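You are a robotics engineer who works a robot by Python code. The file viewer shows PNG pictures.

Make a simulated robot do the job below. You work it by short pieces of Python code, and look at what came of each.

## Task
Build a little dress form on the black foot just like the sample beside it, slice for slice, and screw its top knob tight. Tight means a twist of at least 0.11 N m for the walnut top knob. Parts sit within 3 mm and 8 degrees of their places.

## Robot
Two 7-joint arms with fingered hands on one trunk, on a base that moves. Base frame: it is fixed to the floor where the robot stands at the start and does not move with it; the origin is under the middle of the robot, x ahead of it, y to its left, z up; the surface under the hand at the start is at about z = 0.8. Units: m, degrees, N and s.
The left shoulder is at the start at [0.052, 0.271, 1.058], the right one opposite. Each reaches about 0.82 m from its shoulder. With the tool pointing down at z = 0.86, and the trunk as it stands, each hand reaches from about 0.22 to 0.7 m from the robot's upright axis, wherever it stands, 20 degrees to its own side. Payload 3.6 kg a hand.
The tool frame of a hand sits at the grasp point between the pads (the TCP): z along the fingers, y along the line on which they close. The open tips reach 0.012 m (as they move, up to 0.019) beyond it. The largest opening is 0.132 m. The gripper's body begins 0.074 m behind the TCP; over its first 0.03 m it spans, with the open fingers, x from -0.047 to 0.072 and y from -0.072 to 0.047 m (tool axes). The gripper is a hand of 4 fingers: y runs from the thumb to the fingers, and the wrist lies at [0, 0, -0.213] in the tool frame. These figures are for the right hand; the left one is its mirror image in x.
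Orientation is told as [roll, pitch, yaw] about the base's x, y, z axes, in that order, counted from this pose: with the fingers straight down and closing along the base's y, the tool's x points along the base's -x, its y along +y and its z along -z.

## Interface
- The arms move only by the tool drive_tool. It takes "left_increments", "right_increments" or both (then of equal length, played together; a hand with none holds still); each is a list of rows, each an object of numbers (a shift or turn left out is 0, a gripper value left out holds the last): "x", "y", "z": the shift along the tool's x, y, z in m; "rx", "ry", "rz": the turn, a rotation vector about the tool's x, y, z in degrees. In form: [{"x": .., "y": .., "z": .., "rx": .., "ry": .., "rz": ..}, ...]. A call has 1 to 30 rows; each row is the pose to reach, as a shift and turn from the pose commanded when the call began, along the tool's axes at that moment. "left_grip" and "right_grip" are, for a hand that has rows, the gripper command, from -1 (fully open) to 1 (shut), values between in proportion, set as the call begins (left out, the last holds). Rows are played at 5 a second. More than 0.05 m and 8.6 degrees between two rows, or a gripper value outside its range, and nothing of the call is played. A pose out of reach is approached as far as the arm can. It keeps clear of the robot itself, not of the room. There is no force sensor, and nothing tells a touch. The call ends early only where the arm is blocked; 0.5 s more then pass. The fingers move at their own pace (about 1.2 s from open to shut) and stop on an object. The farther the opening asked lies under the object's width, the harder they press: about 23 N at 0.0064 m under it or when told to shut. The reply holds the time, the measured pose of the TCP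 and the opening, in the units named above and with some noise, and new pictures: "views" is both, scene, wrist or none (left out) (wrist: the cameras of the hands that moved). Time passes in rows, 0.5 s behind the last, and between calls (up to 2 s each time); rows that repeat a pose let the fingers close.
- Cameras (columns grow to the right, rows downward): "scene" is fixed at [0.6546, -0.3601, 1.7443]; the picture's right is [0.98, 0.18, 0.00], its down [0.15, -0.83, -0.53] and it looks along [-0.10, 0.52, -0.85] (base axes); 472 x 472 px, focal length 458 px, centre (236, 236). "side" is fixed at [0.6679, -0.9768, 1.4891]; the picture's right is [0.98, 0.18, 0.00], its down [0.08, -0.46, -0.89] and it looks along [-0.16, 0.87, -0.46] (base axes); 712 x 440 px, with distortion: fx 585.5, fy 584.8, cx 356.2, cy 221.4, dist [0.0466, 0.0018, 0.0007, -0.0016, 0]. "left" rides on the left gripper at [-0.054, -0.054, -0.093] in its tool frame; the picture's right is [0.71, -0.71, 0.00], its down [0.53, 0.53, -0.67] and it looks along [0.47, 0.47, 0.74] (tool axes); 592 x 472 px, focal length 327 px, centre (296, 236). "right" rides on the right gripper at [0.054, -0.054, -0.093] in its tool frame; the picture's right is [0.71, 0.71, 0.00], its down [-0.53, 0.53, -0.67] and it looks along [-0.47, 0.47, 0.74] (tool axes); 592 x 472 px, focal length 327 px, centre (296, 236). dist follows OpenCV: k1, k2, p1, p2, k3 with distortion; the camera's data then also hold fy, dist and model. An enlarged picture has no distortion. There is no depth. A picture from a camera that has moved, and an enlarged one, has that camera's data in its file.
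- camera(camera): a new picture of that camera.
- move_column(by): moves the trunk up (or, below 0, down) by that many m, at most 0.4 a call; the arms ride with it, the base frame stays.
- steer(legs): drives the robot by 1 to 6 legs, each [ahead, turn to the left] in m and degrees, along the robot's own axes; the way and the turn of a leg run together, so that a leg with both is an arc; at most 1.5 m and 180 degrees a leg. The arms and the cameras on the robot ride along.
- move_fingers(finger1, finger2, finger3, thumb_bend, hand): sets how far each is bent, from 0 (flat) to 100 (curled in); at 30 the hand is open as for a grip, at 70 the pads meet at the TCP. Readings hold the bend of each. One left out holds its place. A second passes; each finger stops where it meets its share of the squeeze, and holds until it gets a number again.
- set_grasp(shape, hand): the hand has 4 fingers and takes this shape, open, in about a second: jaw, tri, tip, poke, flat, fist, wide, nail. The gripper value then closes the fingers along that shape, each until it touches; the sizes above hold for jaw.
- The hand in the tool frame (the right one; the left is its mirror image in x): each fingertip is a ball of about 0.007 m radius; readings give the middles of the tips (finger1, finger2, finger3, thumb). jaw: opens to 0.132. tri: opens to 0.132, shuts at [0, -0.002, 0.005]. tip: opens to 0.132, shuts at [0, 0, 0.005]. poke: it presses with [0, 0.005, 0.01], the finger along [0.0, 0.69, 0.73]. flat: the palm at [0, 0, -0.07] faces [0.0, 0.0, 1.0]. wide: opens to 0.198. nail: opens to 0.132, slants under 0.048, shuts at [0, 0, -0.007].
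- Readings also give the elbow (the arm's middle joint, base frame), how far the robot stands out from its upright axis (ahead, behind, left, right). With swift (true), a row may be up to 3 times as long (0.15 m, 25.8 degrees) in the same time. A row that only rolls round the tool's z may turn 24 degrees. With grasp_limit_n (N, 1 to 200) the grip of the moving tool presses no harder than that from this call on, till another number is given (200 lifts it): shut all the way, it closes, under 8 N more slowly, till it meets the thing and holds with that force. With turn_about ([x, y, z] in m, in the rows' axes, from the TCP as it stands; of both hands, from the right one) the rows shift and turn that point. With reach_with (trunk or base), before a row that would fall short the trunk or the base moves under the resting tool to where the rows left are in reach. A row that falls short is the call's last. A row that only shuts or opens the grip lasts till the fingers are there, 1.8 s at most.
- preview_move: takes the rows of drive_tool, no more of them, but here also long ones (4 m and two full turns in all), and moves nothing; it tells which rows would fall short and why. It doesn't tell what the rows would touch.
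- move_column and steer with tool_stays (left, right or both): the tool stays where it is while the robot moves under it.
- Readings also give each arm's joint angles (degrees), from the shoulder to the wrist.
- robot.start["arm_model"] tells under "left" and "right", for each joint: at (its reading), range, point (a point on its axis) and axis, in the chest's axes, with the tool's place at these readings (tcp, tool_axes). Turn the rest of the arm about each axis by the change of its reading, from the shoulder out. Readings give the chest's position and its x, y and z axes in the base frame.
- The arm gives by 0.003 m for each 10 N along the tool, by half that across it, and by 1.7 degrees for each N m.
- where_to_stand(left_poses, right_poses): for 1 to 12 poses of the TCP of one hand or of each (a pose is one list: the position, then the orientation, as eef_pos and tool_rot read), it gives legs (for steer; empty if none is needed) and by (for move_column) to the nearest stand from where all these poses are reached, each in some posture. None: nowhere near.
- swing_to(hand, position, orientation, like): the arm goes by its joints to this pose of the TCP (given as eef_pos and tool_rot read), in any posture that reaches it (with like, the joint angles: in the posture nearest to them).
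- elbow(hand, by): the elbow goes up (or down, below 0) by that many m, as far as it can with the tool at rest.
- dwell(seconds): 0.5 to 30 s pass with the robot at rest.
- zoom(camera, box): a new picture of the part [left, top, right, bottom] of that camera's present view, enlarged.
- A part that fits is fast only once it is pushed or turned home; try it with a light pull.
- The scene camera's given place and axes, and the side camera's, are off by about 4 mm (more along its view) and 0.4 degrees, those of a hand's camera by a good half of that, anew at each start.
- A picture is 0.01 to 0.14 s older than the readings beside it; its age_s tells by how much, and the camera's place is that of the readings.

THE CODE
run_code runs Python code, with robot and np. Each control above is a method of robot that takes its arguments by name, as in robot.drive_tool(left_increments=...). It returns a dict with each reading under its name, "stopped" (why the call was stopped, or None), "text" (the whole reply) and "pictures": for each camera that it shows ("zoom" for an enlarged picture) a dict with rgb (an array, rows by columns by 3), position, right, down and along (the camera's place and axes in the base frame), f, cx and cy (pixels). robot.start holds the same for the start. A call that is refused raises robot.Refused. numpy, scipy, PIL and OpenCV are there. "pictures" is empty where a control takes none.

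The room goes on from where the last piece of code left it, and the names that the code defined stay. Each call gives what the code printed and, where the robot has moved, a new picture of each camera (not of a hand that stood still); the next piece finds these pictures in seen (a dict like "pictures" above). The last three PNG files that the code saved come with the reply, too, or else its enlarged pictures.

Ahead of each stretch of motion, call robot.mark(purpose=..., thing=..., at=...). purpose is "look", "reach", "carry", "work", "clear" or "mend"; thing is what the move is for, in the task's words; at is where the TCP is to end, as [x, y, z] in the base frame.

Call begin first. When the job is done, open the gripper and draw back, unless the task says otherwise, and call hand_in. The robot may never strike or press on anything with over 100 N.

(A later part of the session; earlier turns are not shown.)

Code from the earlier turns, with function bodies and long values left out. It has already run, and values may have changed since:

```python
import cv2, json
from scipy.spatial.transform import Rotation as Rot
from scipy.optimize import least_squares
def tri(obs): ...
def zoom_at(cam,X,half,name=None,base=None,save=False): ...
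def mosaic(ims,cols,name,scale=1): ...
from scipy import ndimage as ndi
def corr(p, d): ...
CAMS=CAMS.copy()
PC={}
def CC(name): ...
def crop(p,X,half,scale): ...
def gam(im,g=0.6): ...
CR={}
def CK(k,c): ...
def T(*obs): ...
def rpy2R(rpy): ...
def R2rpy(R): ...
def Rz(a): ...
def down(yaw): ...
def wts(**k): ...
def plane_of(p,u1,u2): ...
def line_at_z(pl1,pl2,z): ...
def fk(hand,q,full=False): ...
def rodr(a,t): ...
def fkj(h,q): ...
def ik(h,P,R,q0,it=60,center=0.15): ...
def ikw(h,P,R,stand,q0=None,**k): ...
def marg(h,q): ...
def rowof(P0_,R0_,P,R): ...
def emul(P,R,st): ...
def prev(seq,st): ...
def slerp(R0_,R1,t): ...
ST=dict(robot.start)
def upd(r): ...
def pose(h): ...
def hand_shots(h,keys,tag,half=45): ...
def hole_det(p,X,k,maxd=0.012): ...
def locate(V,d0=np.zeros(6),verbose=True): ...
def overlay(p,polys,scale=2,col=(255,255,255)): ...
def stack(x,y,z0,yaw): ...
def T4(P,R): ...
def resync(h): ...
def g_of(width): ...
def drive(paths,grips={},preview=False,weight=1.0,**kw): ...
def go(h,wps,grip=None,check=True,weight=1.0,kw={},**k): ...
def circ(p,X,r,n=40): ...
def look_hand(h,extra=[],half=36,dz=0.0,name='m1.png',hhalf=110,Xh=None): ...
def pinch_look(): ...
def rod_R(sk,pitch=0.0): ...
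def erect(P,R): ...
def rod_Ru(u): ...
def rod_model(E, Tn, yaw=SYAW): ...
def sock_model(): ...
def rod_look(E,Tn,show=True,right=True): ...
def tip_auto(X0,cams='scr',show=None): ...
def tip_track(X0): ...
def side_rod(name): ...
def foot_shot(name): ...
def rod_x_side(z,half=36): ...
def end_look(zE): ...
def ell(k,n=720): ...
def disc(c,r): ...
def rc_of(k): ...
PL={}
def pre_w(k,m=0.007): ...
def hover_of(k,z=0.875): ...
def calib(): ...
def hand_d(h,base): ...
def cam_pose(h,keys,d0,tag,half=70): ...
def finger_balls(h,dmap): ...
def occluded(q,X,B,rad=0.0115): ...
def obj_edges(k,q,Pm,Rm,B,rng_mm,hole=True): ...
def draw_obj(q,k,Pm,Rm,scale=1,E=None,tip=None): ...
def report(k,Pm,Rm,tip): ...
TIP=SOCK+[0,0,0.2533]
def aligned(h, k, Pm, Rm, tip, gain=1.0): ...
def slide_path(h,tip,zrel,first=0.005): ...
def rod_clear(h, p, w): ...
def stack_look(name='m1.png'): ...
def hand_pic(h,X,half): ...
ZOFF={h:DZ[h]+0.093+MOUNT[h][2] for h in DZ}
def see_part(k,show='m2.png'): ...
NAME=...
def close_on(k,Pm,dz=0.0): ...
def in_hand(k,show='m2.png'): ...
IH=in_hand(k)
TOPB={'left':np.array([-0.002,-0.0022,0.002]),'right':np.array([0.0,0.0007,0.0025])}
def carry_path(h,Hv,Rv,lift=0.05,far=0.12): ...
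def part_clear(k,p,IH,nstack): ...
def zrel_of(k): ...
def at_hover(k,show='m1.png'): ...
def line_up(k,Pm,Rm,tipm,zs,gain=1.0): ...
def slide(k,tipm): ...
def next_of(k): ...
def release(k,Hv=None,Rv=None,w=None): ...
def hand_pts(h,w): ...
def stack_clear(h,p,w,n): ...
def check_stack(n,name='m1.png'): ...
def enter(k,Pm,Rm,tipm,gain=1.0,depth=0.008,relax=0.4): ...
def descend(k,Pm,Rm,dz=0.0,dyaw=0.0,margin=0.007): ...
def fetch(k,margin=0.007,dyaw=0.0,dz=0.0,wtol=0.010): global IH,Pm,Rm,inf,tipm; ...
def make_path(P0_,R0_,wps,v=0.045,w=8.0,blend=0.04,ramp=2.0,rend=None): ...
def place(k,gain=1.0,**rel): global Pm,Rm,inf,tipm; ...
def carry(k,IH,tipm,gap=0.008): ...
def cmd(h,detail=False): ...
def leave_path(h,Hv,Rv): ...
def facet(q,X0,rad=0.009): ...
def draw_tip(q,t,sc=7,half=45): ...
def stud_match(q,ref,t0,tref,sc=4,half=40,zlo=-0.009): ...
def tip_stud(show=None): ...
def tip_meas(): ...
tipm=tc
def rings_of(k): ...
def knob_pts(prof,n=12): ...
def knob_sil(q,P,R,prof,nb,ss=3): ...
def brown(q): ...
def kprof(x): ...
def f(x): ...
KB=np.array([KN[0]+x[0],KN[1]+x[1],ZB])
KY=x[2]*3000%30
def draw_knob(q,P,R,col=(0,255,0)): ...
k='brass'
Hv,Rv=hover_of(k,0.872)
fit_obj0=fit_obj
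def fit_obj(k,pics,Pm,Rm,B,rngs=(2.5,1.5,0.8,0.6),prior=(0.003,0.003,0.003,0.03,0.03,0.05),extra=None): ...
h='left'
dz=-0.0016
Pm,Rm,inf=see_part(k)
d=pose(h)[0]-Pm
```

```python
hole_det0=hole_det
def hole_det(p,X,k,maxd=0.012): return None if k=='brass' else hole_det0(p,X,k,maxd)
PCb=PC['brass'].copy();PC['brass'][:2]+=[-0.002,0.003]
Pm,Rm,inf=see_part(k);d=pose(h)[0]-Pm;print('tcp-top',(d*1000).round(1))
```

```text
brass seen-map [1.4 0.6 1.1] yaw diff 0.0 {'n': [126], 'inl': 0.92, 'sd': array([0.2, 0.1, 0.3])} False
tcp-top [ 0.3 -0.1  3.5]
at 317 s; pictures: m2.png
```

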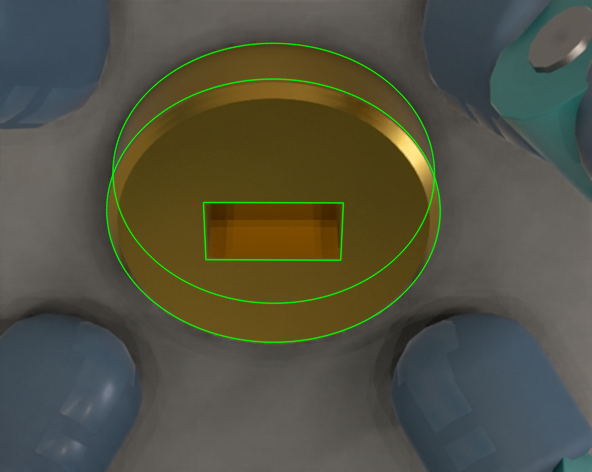

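```python
dz=-0.0012
close_on(k,Pm,dz);IH=in_hand(k);w=ST[h+'_grip_width'];print('width',w,2*PL[k]['rc']-0.0144,IH[0])
assert 0.025<w<0.034 and np.abs(IH[0][:2]).max()<0.004 and IH[2]['inl']>0.7
carry(k,IH,tipm)
Pm,Rm,inf=at_hover(k);report(k,Pm,Rm,tipm)
```

```text
left 1 rows -> [0.5208 0.5133 0.8229] err mm [1.1 0.1 0.1] deg [-0.1 -0.   0.1] w 0.0275 bend [62.0, 62.0, 62.0, 61.0]
brass in hand: off [ 0.9 -1.9  4.2] rot [ 4.8 -1.8 -2.5] {'n': [64], 'inl': 0.86, 'sd': array([0.47, 0.22, 0.64])}
width 0.0275 0.030999999999997304 [-0.0001 -0.0021  0.0001]
part clearance 24 hand 66 stack 43
preview 15 rows: every row is in reach
left 15 rows -> [0.4962 0.2497 1.1293] err mm [ 1.4 -1.4  2. ] deg [ 0.1  0.2 -0.1] w 0.0273 bend [62.0, 63.0, 62.0, 61.0]
brass in hand: off [9.6 2.6 6.9] rot [-15.3  23.4   8.1] {'n': [70], 'inl': 0.81, 'sd': array([0.34, 0.11, 0.43])}
fixed cams: shift [-2.3 -0.8 -0.3] rot [-1.1  0.1  0.1] {'n': [41, 45], 'inl': 0.78, 'sd': array([0.19, 0.39, 0.23])}
brass bottom-tip mm [ 3.71 -0.9  15.56] yaw 104.7 tilt [21.5 17.2]
at 322 s; pictures: scene, left, side, m2.png, m1.png
```

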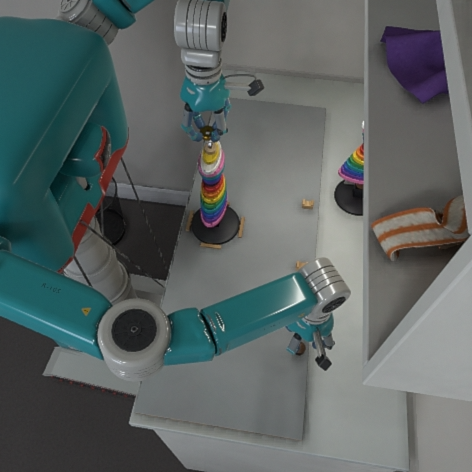

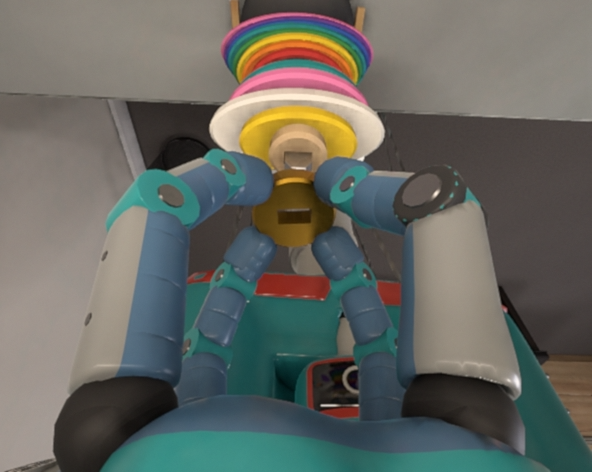

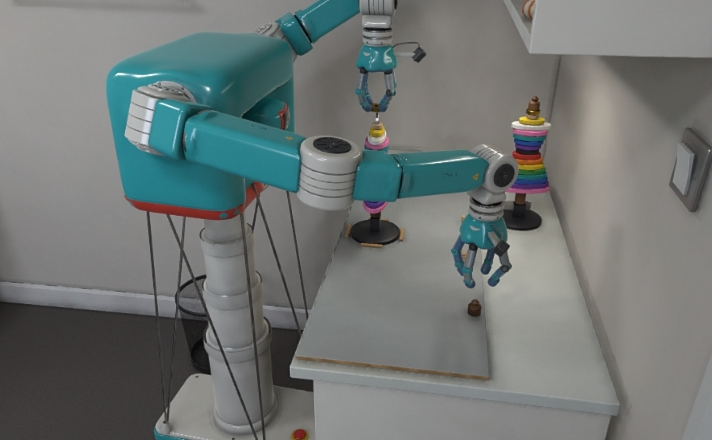

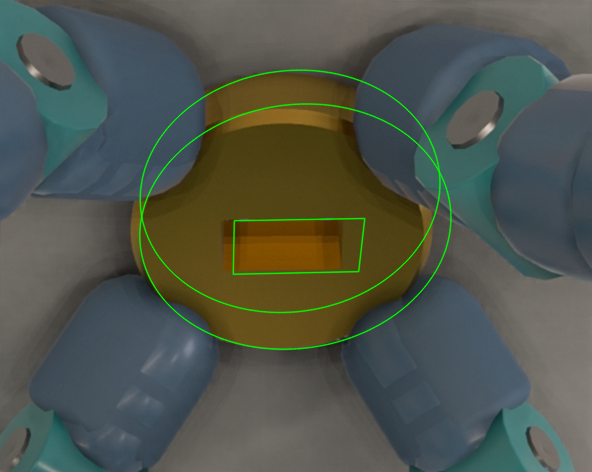

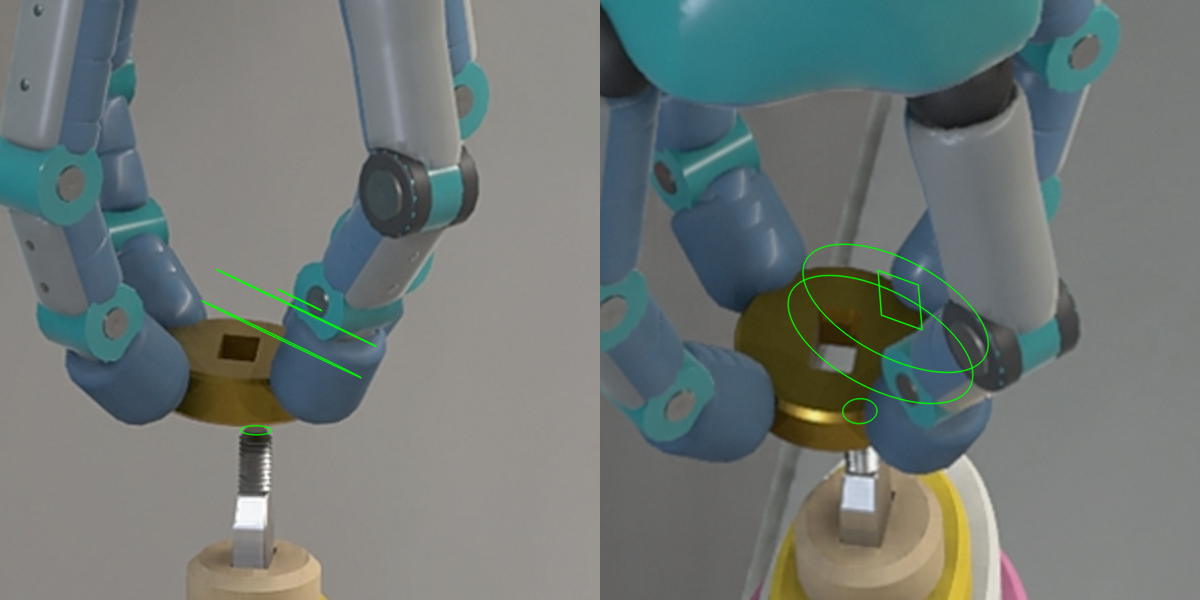

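```python
pics=[CC('s_h'),CC('c_h')];cs=[crop(q,Pm,150,2) for q in pics]
X0,e=tri([(cs[0],(238.5,347.5)),(cs[1],(238.5,342))]);print(X0,e,((X0-[0,0,0.009]-tipm)*1000).round(1))
def brass_fix(X0,yaw0,show='m1.png'):
    zoom_at('side',X0,36,'s_h');zoom_at('scene',X0,39,'c_h');pics=[CC('s_h'),CC('c_h')]
    B=finger_balls('left',-TOPB['left']);best=None
    for st in([0,0,0],[0.001,0,0],[-0.001,0,0],[0,0.0012,0],[0,-0.0012,0]):
        r=fit_obj0('brass',pics,X0+st,Rz(yaw0),B,rngs=(1.0,0.7,0.5),prior=(0.002,0.002,0.002,0.02,0.02,0.05));s=r[2]['inl']**2*sum(r[2]['n'])
        if best is None or s>best[0]: best=(s,r)
    Pm,Rm,inf=best[1];inf['shift']=np.zeros(3);print({a:b for a,b in inf.items() if a!='E'},((Pm-X0)*1000).round(1))
    mosaic([draw_obj(crop(q,Pm,90,4),'brass',Pm,Rm,tip=tipm) for q in pics],2,show)
    return Pm,Rm,inf
Pm,Rm,inf=brass_fix(X0,93);report(k,Pm,Rm,tipm);print(pose('left')[0],cmd('left')[0],R2rpy(cmd('left')[1]),pose('left')[0]-TOPB['left']-Pm)
```

```text
[0.4963 0.249  1.1207] [0.4, 0.4] [-3.  -0.3  5.9]
{'n': [42, 44], 'inl': 0.88, 'sd': array([0.13, 0.33, 0.19]), 'shift': array([0., 0., 0.])} [-0.3  0.1 -0.1]
brass bottom-tip mm [-3.83  0.47  5.84] yaw 92.9 tilt [ 3.5 -4.2]
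[0.4962 0.2497 1.1293] [0.4952 0.2503 1.1274] [ 0.0109  0.0074 48.6889] [0.003  0.0002 0.0064]
at 322 s; pictures: m1.png
```

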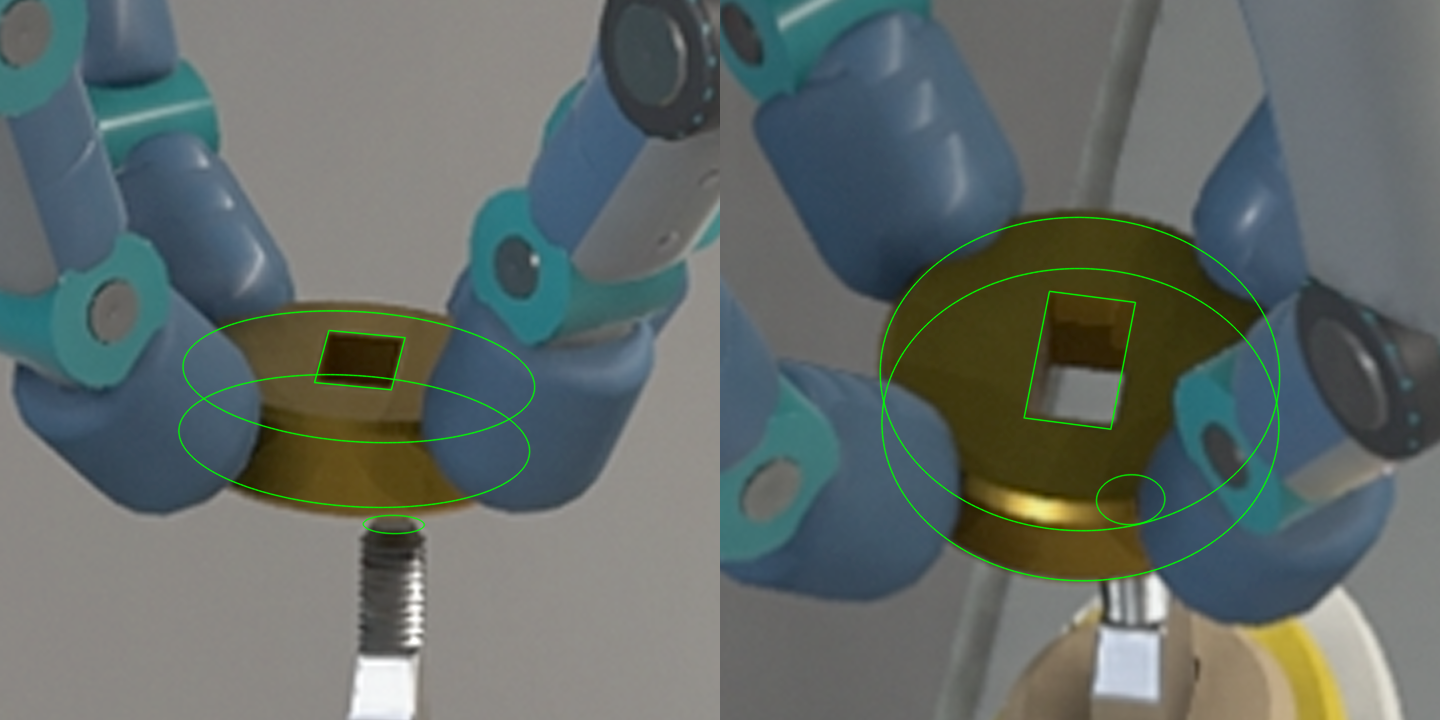

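```python
Pm=np.array([0.4962,0.2492,1.1207]);Rm=Rz(93.4)
robot.mark(purpose='carry',thing=NAME[k]+' onto the rod',at=[float(tipm[0]),float(tipm[1]),1.099])
P_b=cmd('left')[0];enter(k,Pm,Rm,tipm)
X0=Pm+(cmd('left')[0]-P_b)
def brass_fix(X0,yaw0,show='m1.png'):
    zoom_at('side',X0,36,'s_h');zoom_at('scene',X0,39,'c_h');pics=[CC('s_h'),CC('c_h')]
    B=finger_balls('left',-TOPB['left']);best=None
    for st in([0,0,0],[0.001,0,0],[-0.001,0,0],[0,0.0012,0],[0,-0.0012,0],[0,0,0.001],[0,0,-0.001]):
        r=fit_obj0('brass',pics,X0+st,Rz(yaw0),B,rngs=(1.0,0.7,0.5),prior=(0.002,0.002,0.002,0.003,0.003,0.02));s=r[2]['inl']**2*sum(r[2]['n'])
        if best is None or s>best[0]: best=(s,r)
    Pm,Rm,inf=best[1];print({a:b for a,b in inf.items() if a!='E'},((Pm-X0)*1000).round(1))
    mosaic([draw_obj(crop(q,Pm,90,4),'brass',Pm,Rm,tip=tipm) for q in pics],2,show)
    return Pm,Rm,inf
Pm,Rm,inf=brass_fix(X0,91.8);report(k,Pm,Rm,tipm)
```

```text
enter shift [ 3.5  0.2 -5.9]
left 6 rows -> [0.4986 0.2518 1.1149] err mm [-0.2  1.4  1.4] deg [ 0.3 -0.2 -0. ] w 0.0272 bend [62.0, 62.0, 62.0, 61.0]
{'n': [53, 49], 'inl': 0.91, 'sd': array([0.11, 0.29, 0.18])} [-0.4  1.5 -0.8]
brass bottom-tip mm [ 0.04  2.43 -8.73] yaw 91.7 tilt [ 0.  -4.4]
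at 324 s; pictures: scene, left, side, m1.png
```

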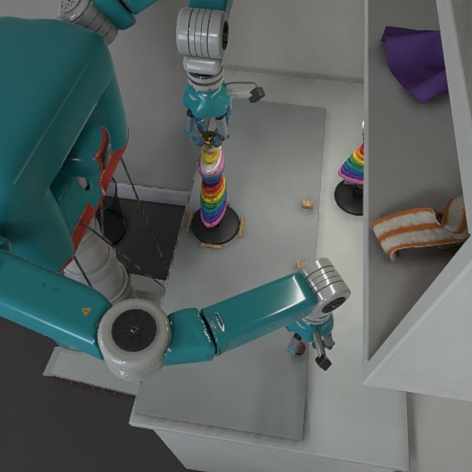

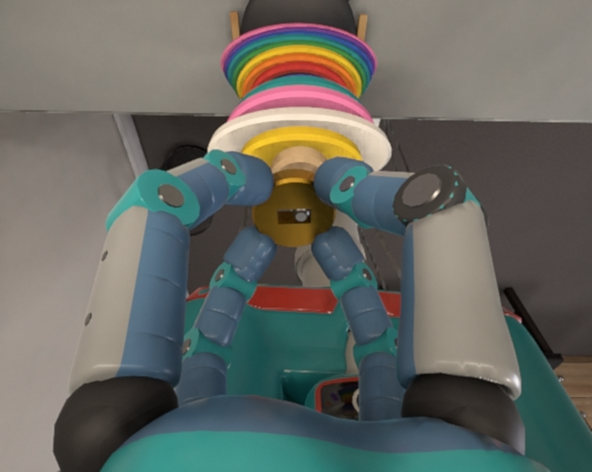

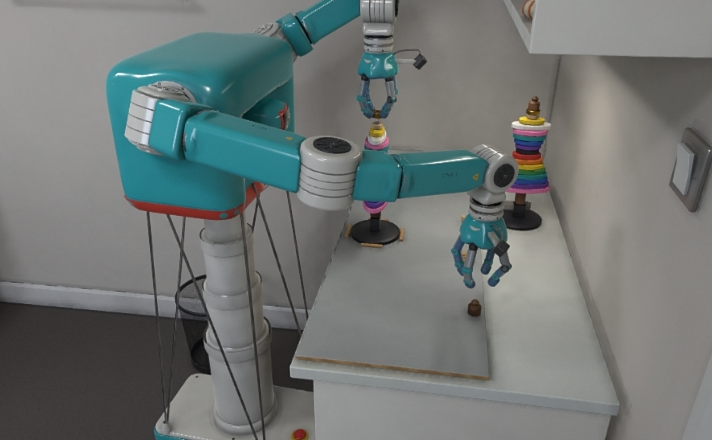

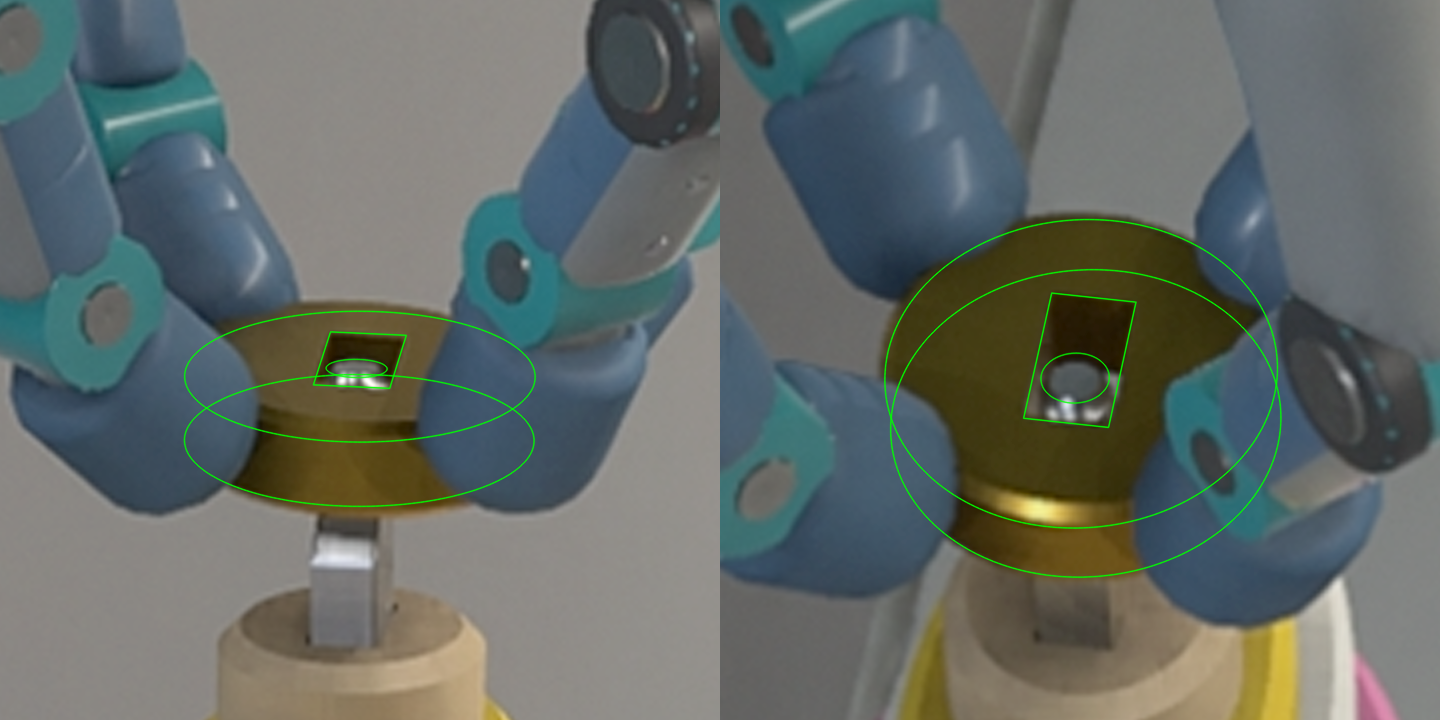

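```python
Pa,Ra,ax,gap=aligned('left',k,Pm,Rm,tipm,0.6);P,R=cmd('left');Pa[:2]=P[:2]+0.85*(Pa-P)[:2];print((Pa-P)*1000,gap)
P_b=P.copy()
r=drive({'left':[(Pa+ax*z,Ra) for z in(-0.0095,-0.0115,-0.014,-0.017,-0.0195,-0.0215)]},weight=0.3)
X0=tipm+[0,0,-0.0215+0.009]
Pm,Rm,inf=brass_fix(X0,91.5);report(k,Pm,Rm,tipm)
```

```text
[-0.0418 -1.5006  8.7097] -0.00872714312912648
left 6 rows -> [0.5006 0.2496 1.1017] err mm [1.8 0.6 0.9] deg [-0.2 -0.4 -0.1] w 0.0272 bend [62.0, 62.0, 62.0, 61.0]
{'n': [48, 47], 'inl': 0.85, 'sd': array([0.25, 0.38, 0.22])} [ 1.3 -0.8 -0.1]
brass bottom-tip mm [  1.32  -0.65 -21.55] yaw 91.6 tilt [ 0.  -1.2]
at 325 s; pictures: scene, left, side, m1.png
```

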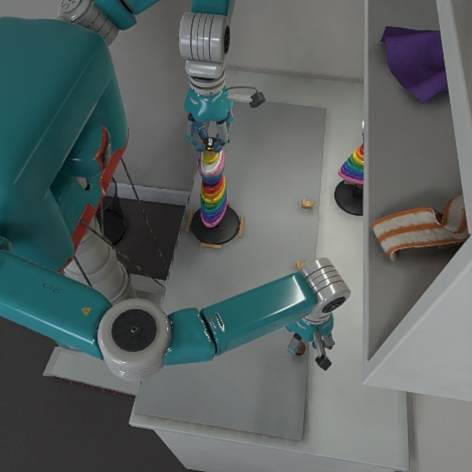

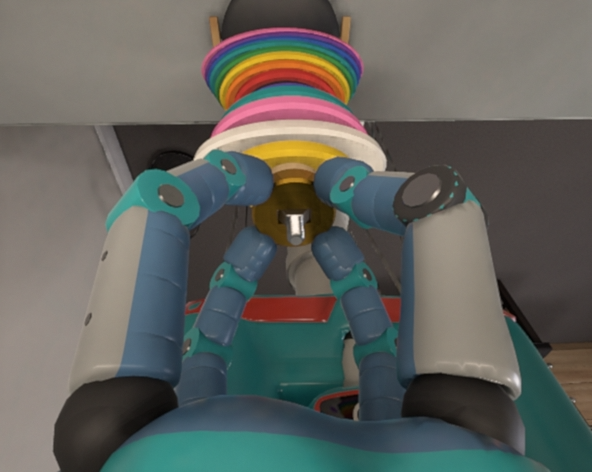

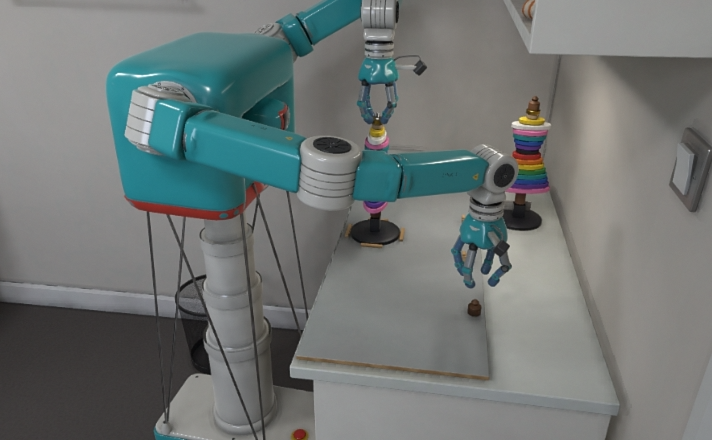

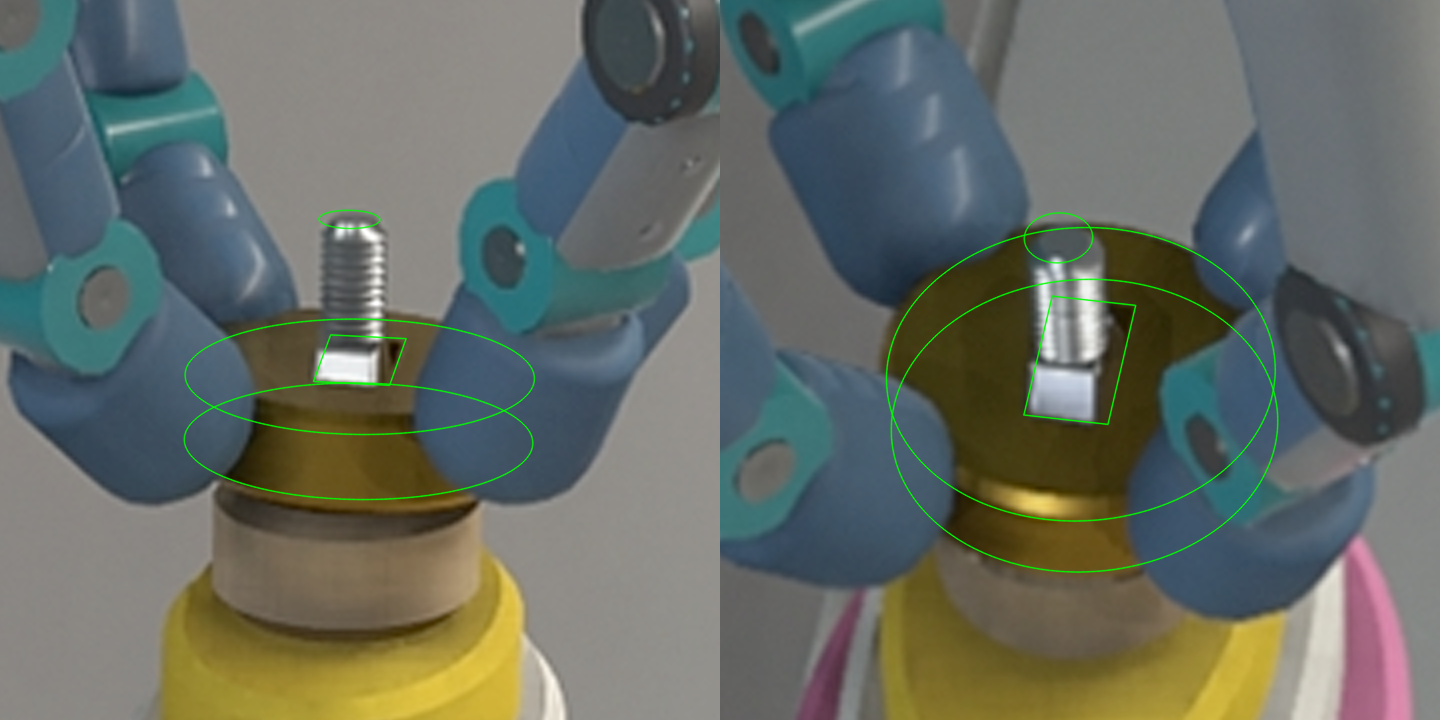

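```python
release(k,Hv=np.array([0.48,0.52,1.15]),Rv=down(46.2),w=0.05)
tipm=tip_meas()
Pm,Rm,inf=brass_fix(tipm+[0,0,-0.0138],91.2,'m2.png');report(k,Pm,Rm,tipm);BR=Pm.copy();print(BR)
X=TIP-[0,0,0.03];SMP=np.array([0.84,0.40,1.09])
mosaic([corr(zoom_at('side',X,45),CAMS[1])['rgb'],corr(zoom_at('side',SMP,45),CAMS[1])['rgb']],2,'m1.png')
```

```text
rod clearance 16 stack 41
preview 13 rows: every row is in reach
left 13 rows -> [0.4799 0.52   1.1527] err mm [-0.1  0.   2.7] deg [-0.1  0.1 -0.1] w 0.0501 bend [55.0, 55.0, 55.0, 55.0]
stud: scene [0.21 0.92 0.  ] side [0.22 0.94 0.  ] tri [0.22 0.91 0.01] [0.0, 0.0] [0.99, 0.97]
{'n': [122, 122], 'inl': 0.93, 'sd': array([0.09, 0.22, 0.14])} [ 0.6 -1.3 -0.7]
brass bottom-tip mm [  0.57  -1.   -23.51] yaw 91.0 tilt [ 0.1 -2.1]
[0.5005 0.2479 1.0913]
at 329 s; pictures: scene, left, side, m2.png, m1.png
```

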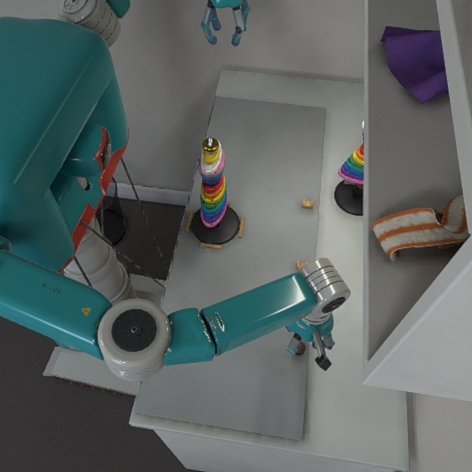

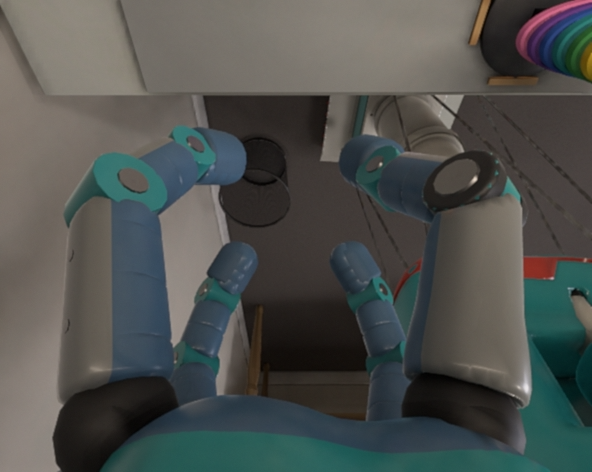

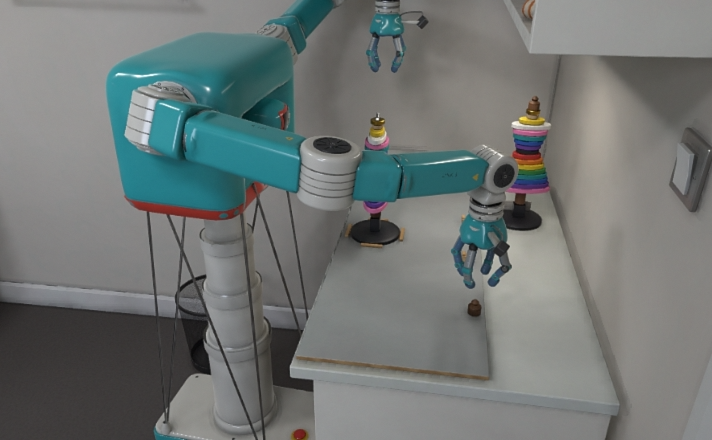

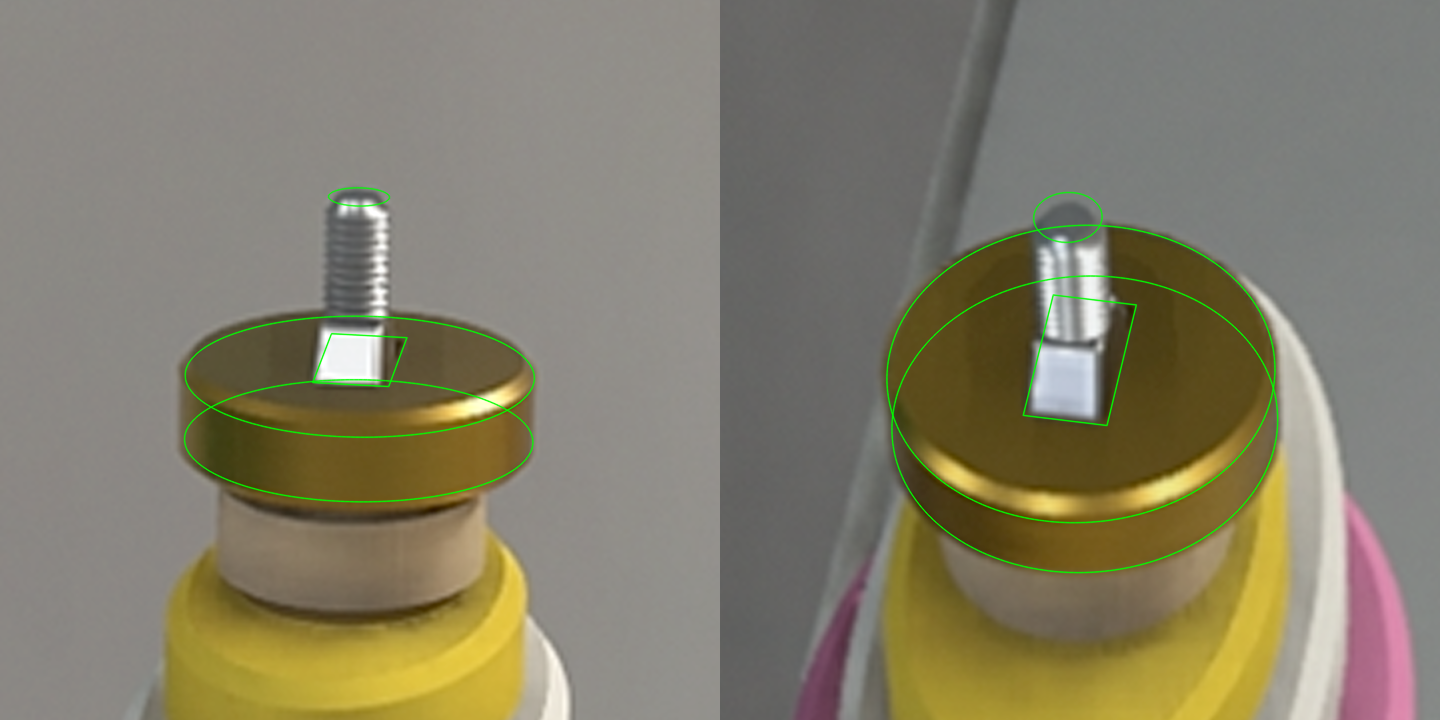

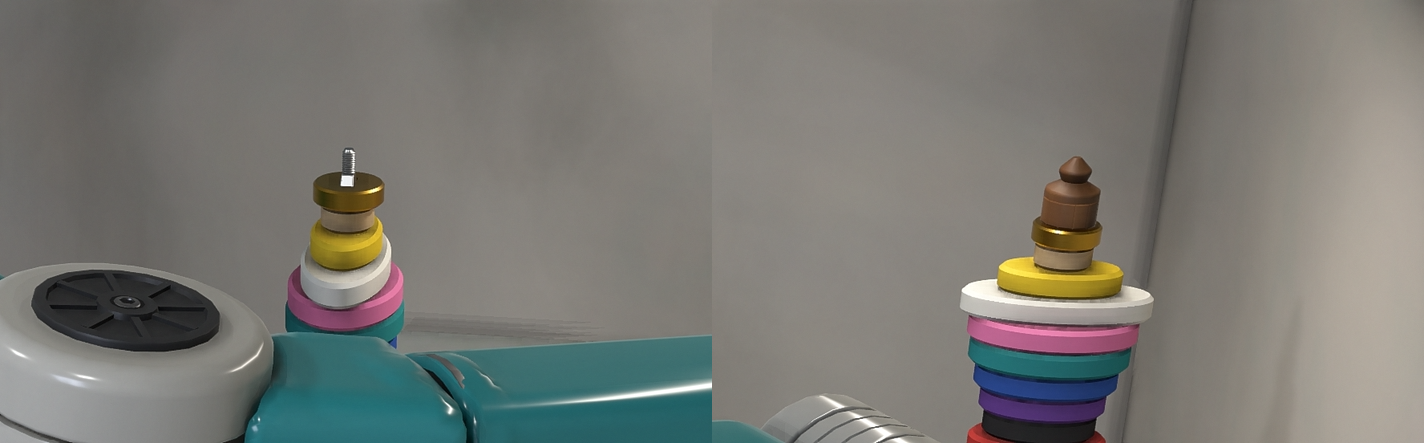

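```python
KP=[(0.0126,0),(0.0126,0.0150),(0.0117,0.0163),(0.004,0.0185),(0.004,0.0195),(0.00715,0.0238),(0.00715,0.0254),(0.002,0.0308)]
def kmask(q):
    I=cv2.GaussianBlur(q['rgb'].astype(np.float32),(0,0),0.6)+2;r,g,b=I[...,0],I[...,1],I[...,2];s=r+g+b
    m=np.clip(((r-g)/s-0.025)/0.05,0,1)
    other=((b-r)/s>0.035)|((g-r)/s>0.04)|(((g-b)/s>0.115)&((g-b)>1.15*(r-g)))|((b-g)/s>0.04)|((r>135)&(g>115)&((r-b)/s>0.05))
    return m,~ndi.binary_dilation(other,iterations=2)
def fit_knob(pics,P0,R0,prior=(0.004,0.004,0.004,0.05,0.05,0.2),half=0.026,sig=(3,1.2),masks=None):
    qs=[]
    for q in pics:
        s=q['f']/np.linalg.norm(P0-q['position']);qs.append(crop(q,P0+[0,0,0.015],half*s,75/(half*s)))
    ms=[kmask(q) for q in qs];x=np.zeros(6);sc=np.array([1,1,1,60,60,80.])
    ps=lambda x:(P0+x[:3],Rot.from_rotvec([x[3]*60,x[4]*60,0]).as_matrix()@Rz(np.degrees(x[5]*80))@R0)
    for sg in sig:
        def f(x):
            P,R=ps(x)
            return np.concatenate([x*sc/np.array(prior)*0.7]+[ndi.gaussian_filter((knob_sil(q,P,R,KP,4,2)-m)*w,sg).ravel() for q,(m,w) in zip(qs,ms)])
        o=least_squares(f,x,x_scale=1e-3,jac=lambda x:np.array([(f(x+1.2e-4*e)-f(x-1.2e-4*e))/2.4e-4 for e in np.eye(6)]).T,max_nfev=14,loss='soft_l1',f_scale=0.4);x=o.x
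    return *ps(x),dict(cost=round(o.cost,1),qs=qs,ms=ms)
def knob_show(pics,P,R,name='m1.png',tip=None,half=0.03):
    ims=[]
    for q in pics:
        s=q['f']/np.linalg.norm(P-q['position']);c=crop(q,P+[0,0,0.011],half*s,300/(half*s));c['rgb']=gam(c['rgb']) if False else c['rgb']
        pl=[P+r@R.T for r in knob_pts(KP[:2])+knob_pts([KP[5],KP[7]],24)]
        if tip is not None: pl.append([tip+[0.002*np.cos(a),0.002*np.sin(a),0] for a in np.linspace(0,6.28,16)])
        ims.append(overlay(c,pl,1,(0,255,0)))
    mosaic(ims,len(ims),name)
P1,R1,i1=fit_knob([CR['ck'],CR['sk']],KB,Rz(KY));print((P1-KB)*1000,R2rpy(R1@down(0)),i1['cost'])
Xh=KB-[0,0,ZOFF['right']];qh,Rh=hand_pic('right',Xh+[0,0,0.015],70)
P2,R2,i2=fit_knob([qh],Xh,Rz(KY),prior=(0.005,0.005,0.0015,0.002,0.002,0.1));print((P2-Xh)*1000,R2rpy(R2@down(0)),i2['cost'],pose('right')[0]-P2)
knob_show([CR['ck'],CR['sk']],P1,R1,'m1.png');knob_show([qh],P2,R2,'m2.png')
mosaic([np.dstack([m*255,m*255,255*(1-w)]).astype(np.uint8) for m,w in i1['ms']+i2['ms']],3,'m3.png')
```

```text
[0.1456 0.7222 0.2856] [ 2.1668 -1.0738 12.2595] 39.3
[-0.8315  0.1098 -0.5771] [ 0.0823  0.0427 17.5361] 20.8 [-0.      0.0003  0.0879]
at 329 s; pictures: m1.png, m2.png, m3.png
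```

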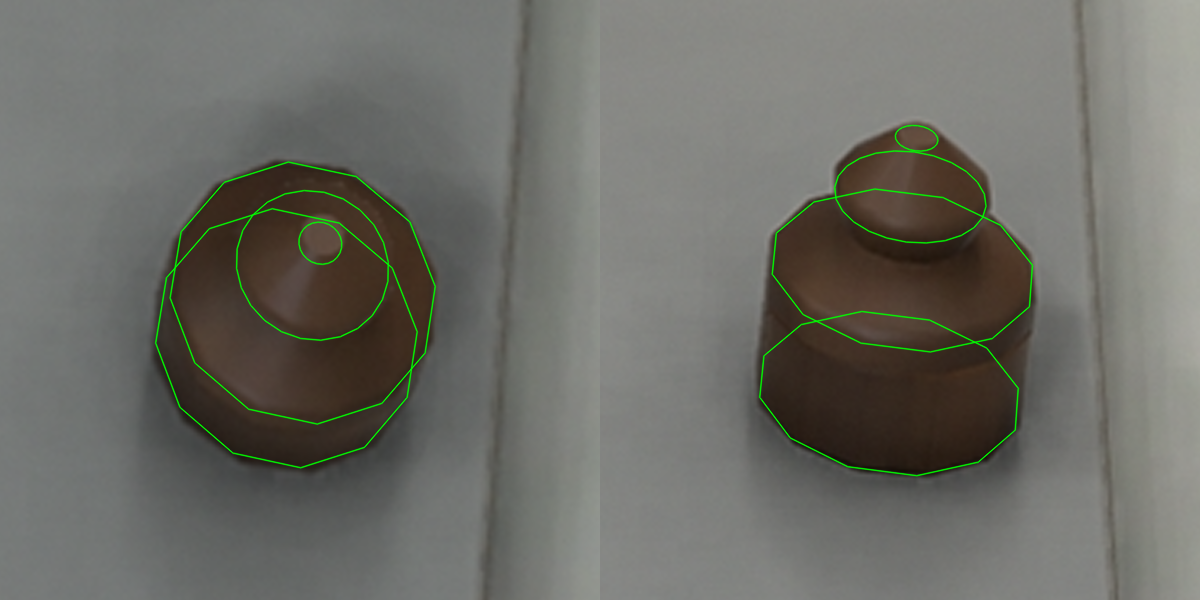

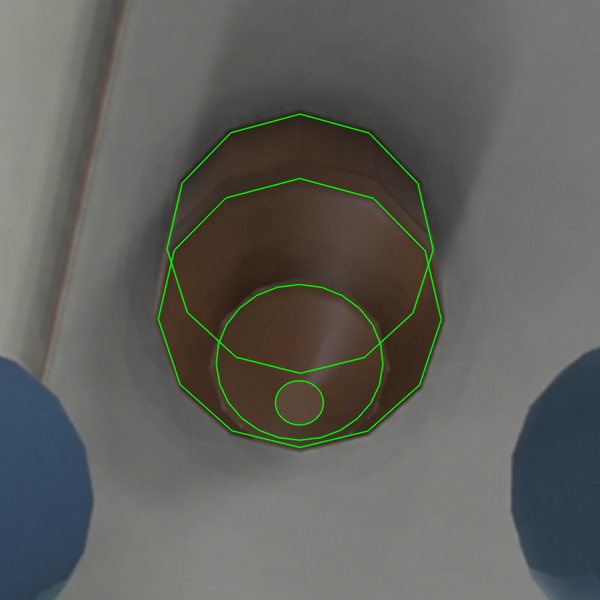

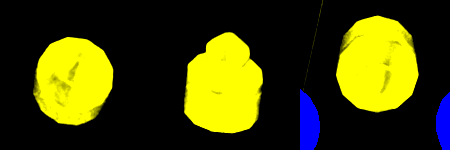

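```python
h='right';P,R=cmd(h);Pr,_=pose(h)
G=P2+[0,0,0.0132]+0.3*(P-Pr);Rg=down(62.6)
robot.mark(purpose='reach',thing='walnut top knob',at=list(map(float,G)))
go(h,[(G+[0,0,0.025],Rg),(G,Rg)],v=0.022,blend=0.01,check=False,kw=dict(grasp_limit_n=10))
def knob_hand(show='m2.png',off=(0,0,0.0132),yaw=15.0,prior=(0.003,0.003,0.003,0.03,0.03,0.1)):
    P,R=pose('right');X=P+R@np.array(off);q,Rh=hand_pic('right',X+[0,0,0.015],85)
    R0_=Rh@down(0).T@Rz(yaw)
    Pk,Rk,i=fit_knob([q],X,R0_,prior=prior)
    a=Rh.T@(Pk-P);rel=down(0)@Rh.T@Rk
    print('knob in hand (tool mm)',(a*1000).round(1),'tilt',np.degrees(rel[:2,2]).round(1),'yaw',round(np.degrees(np.arctan2(rel[1,0],rel[0,0])),1),i['cost'])
    if show: knob_show([q],Pk,Rk,show)
    return a,Rh.T@Rk,Pk,Rk
a,_,Pk,Rk=knob_hand(prior=(0.003,0.003,0.002,0.002,0.002,0.1))
assert np.abs(a[:2]).max()<0.004 and abs(a[2]-0.0132)<0.003
P,R=cmd(h);d=np.clip(Pk+[0,0,0.0132]-pose(h)[0],-0.003,0.003)*0.8;print(d*1000)
drive({h:[(P+d,R)]*3 if np.linalg.norm(d)>0.0009 else [(P,R)]},{h:1.0},weight=0.5,grasp_limit_n=10)
IK=knob_hand('m1.png');print(ST['right_fingertips'])
```

```text
right 6 rows -> [ 0.7326 -0.0296  0.8209] err mm [-0.6  1.2 -0.6] deg [-0.1  0.   0.2] w 0.0412 bend [58.0, 58.0, 58.0, 57.0]
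knob in hand (tool mm) [-0.3 -0.7 15.5] tilt [-0.  -0.1] yaw 17.0 67.2
[ 0.6213 -0.0935 -1.8004]
right 3 rows -> [ 0.7346 -0.0304  0.8222] err mm [0.9 0.2 2.6] deg [-0.1  0.   0.2] w 0.0187 bend [63.0, 62.0, 63.0, 65.0]
knob in hand (tool mm) [-0.5  2.  16.3] tilt [-0.3  0.7] yaw 10.6 29.3
[[0.0183, -0.0001, 0.0062], [0.0004, 0.0198, 0.006], [-0.0176, 0.0006, 0.0059], [-0.0002, -0.0173, 0.0061]]
at 332 s; pictures: scene, right, side, m2.png, m1.png
```

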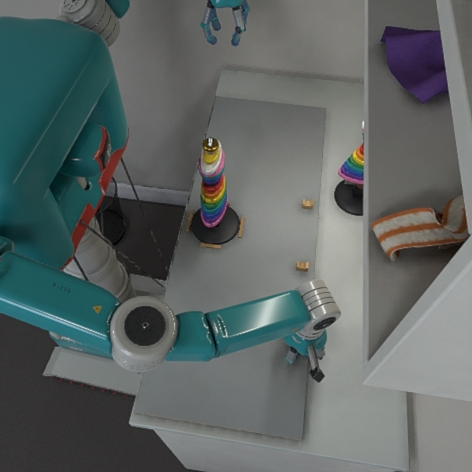

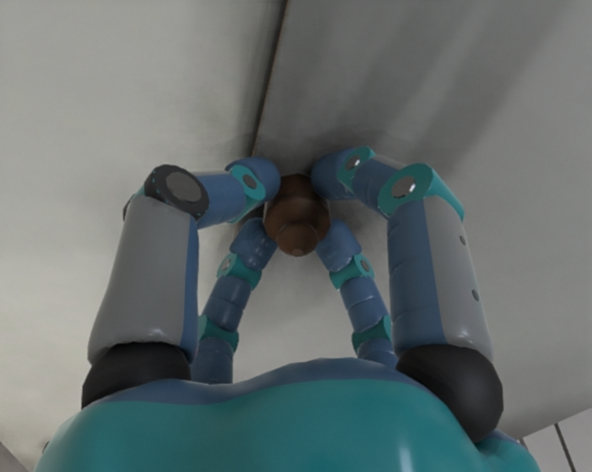

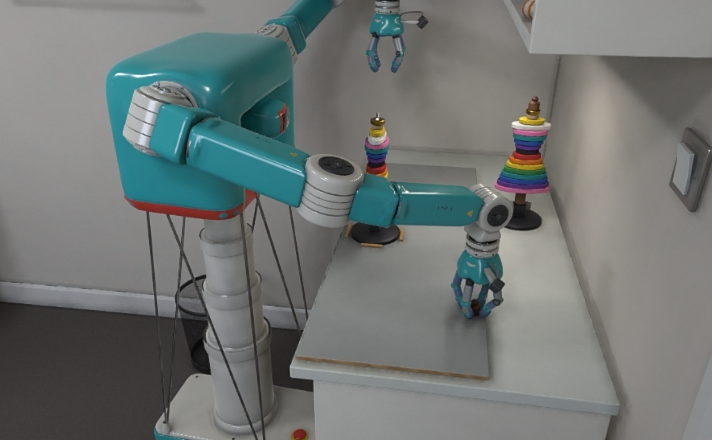

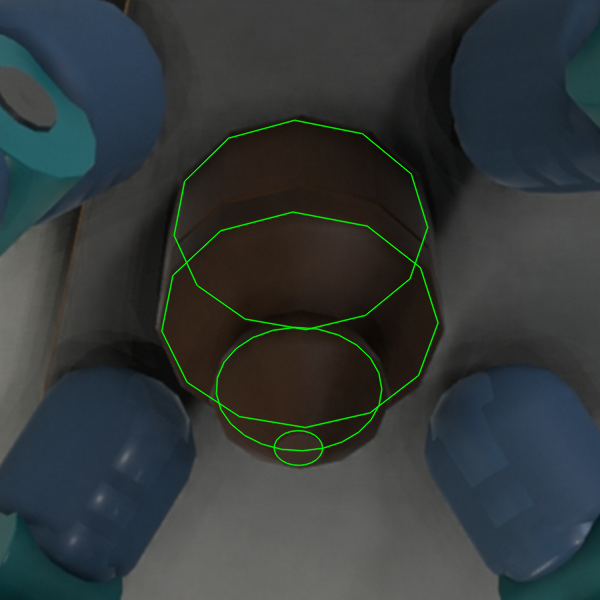

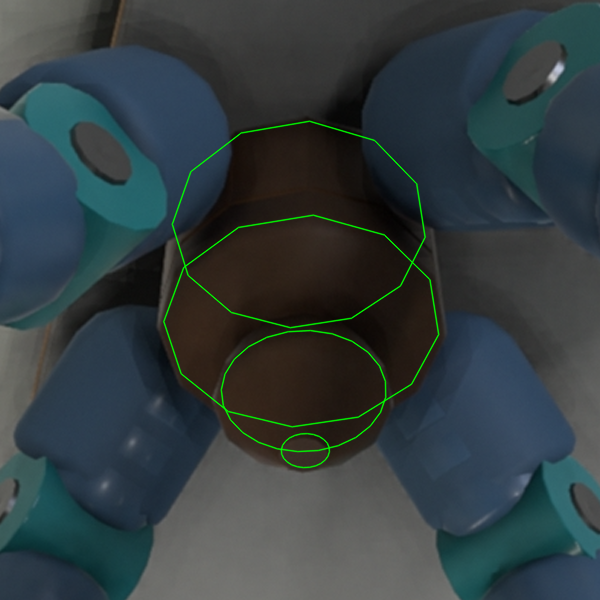

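```python
tipm=tip_meas();KOFF=np.array([0.0005,0.001,0.0131]);Y0=140.0;Rv=down(Y0)
Hv=tipm+[0,0,0.010]+TOPB[h]*[0.5,0.5,1]-Rv@KOFF
p=carry_path(h,Hv+[0,0,0.011],Rv,far=0.075)
p=p[:-3]+[(a-[0,0,z],b) for (a,b),z in zip(p[-3:],(0.001,0.004,0.008))]+[(Hv,Rv)]
rc=rod_clear(h,p[:-6],0.024);sc=stack_clear(h,p[:-4],0.024,17);print(rc,sc,[np.round(a,3).tolist() for a,b in p[-8:]])
assert rc>5 and sc>5 and 'every row' in drive({h:p},preview=True)
robot.mark(purpose='carry',thing='walnut top knob onto the stud',at=list(map(float,Hv-[0,0,0.011])))
drive({h:p});print(ST['right_joint angles'],ST["right joints allow a turn about the tool's z of"])
def knob_fix(X0,yaw,show='m1.png',prior=(0.004,0.004,0.004,0.03,0.03,0.1)):
    zoom_at('side',X0+[0,0,0.01],36,'s_h');zoom_at('scene',X0+[0,0,0.01],39,'c_h');pics=[CC('s_h'),CC('c_h')]
    Pk,Rk,i=fit_knob(pics,X0,Rz(yaw),prior=prior)
    print('knob bottom-tip',((Pk-tipm)*1000).round(2),'tilt',np.degrees(Rk[:2,2]).round(1),'yaw',round(np.degrees(np.arctan2(Rk[1,0],Rk[0,0]))%30,1),i['cost'])
    if show: knob_show(pics,Pk,Rk,show,tip=tipm)
    return Pk,Rk,i
Pk,Rk,ik=knob_fix(pose(h)[0]-TOPB[h]*[0.5,0.5,1]+Rv@KOFF,Y0+15)
mosaic([np.dstack([m*255,m*255,255*(1-w)]).astype(np.uint8) for m,w in ik['ms']],2,'m2.png')
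```

```text
stud: scene [0.21 0.92 0.  ] side [0.22 0.94 0.  ] tri [0.22 0.91 0.01] [0.0, 0.0] [0.99, 0.97]
63 33 [[0.584, 0.15, 1.095], [0.564, 0.173, 1.125], [0.541, 0.201, 1.144], [0.52, 0.226, 1.145], [0.507, 0.243, 1.141], [0.501, 0.249, 1.137], [0.5, 0.251, 1.133], [0.5, 0.251, 1.13]]
preview 17 rows: every row is in reach
right 17 rows -> [0.5004 0.2499 1.1297] err mm [ 0.4 -0.6 -0.5] deg [ 0.3  0.2 -0.1] w 0.0213 bend [64.0, 64.0, 65.0, 64.0]
[108.9, 12.6, -61.8, 80.6, 104.0, -100.7, -139.3] [340.0, -30.0]
knob bottom-tip [3.24 0.48 8.14] tilt [-2.6 -3.1] yaw 3.9 159.7
at 336 s; pictures: scene, right, side, m1.png, m2.png
```

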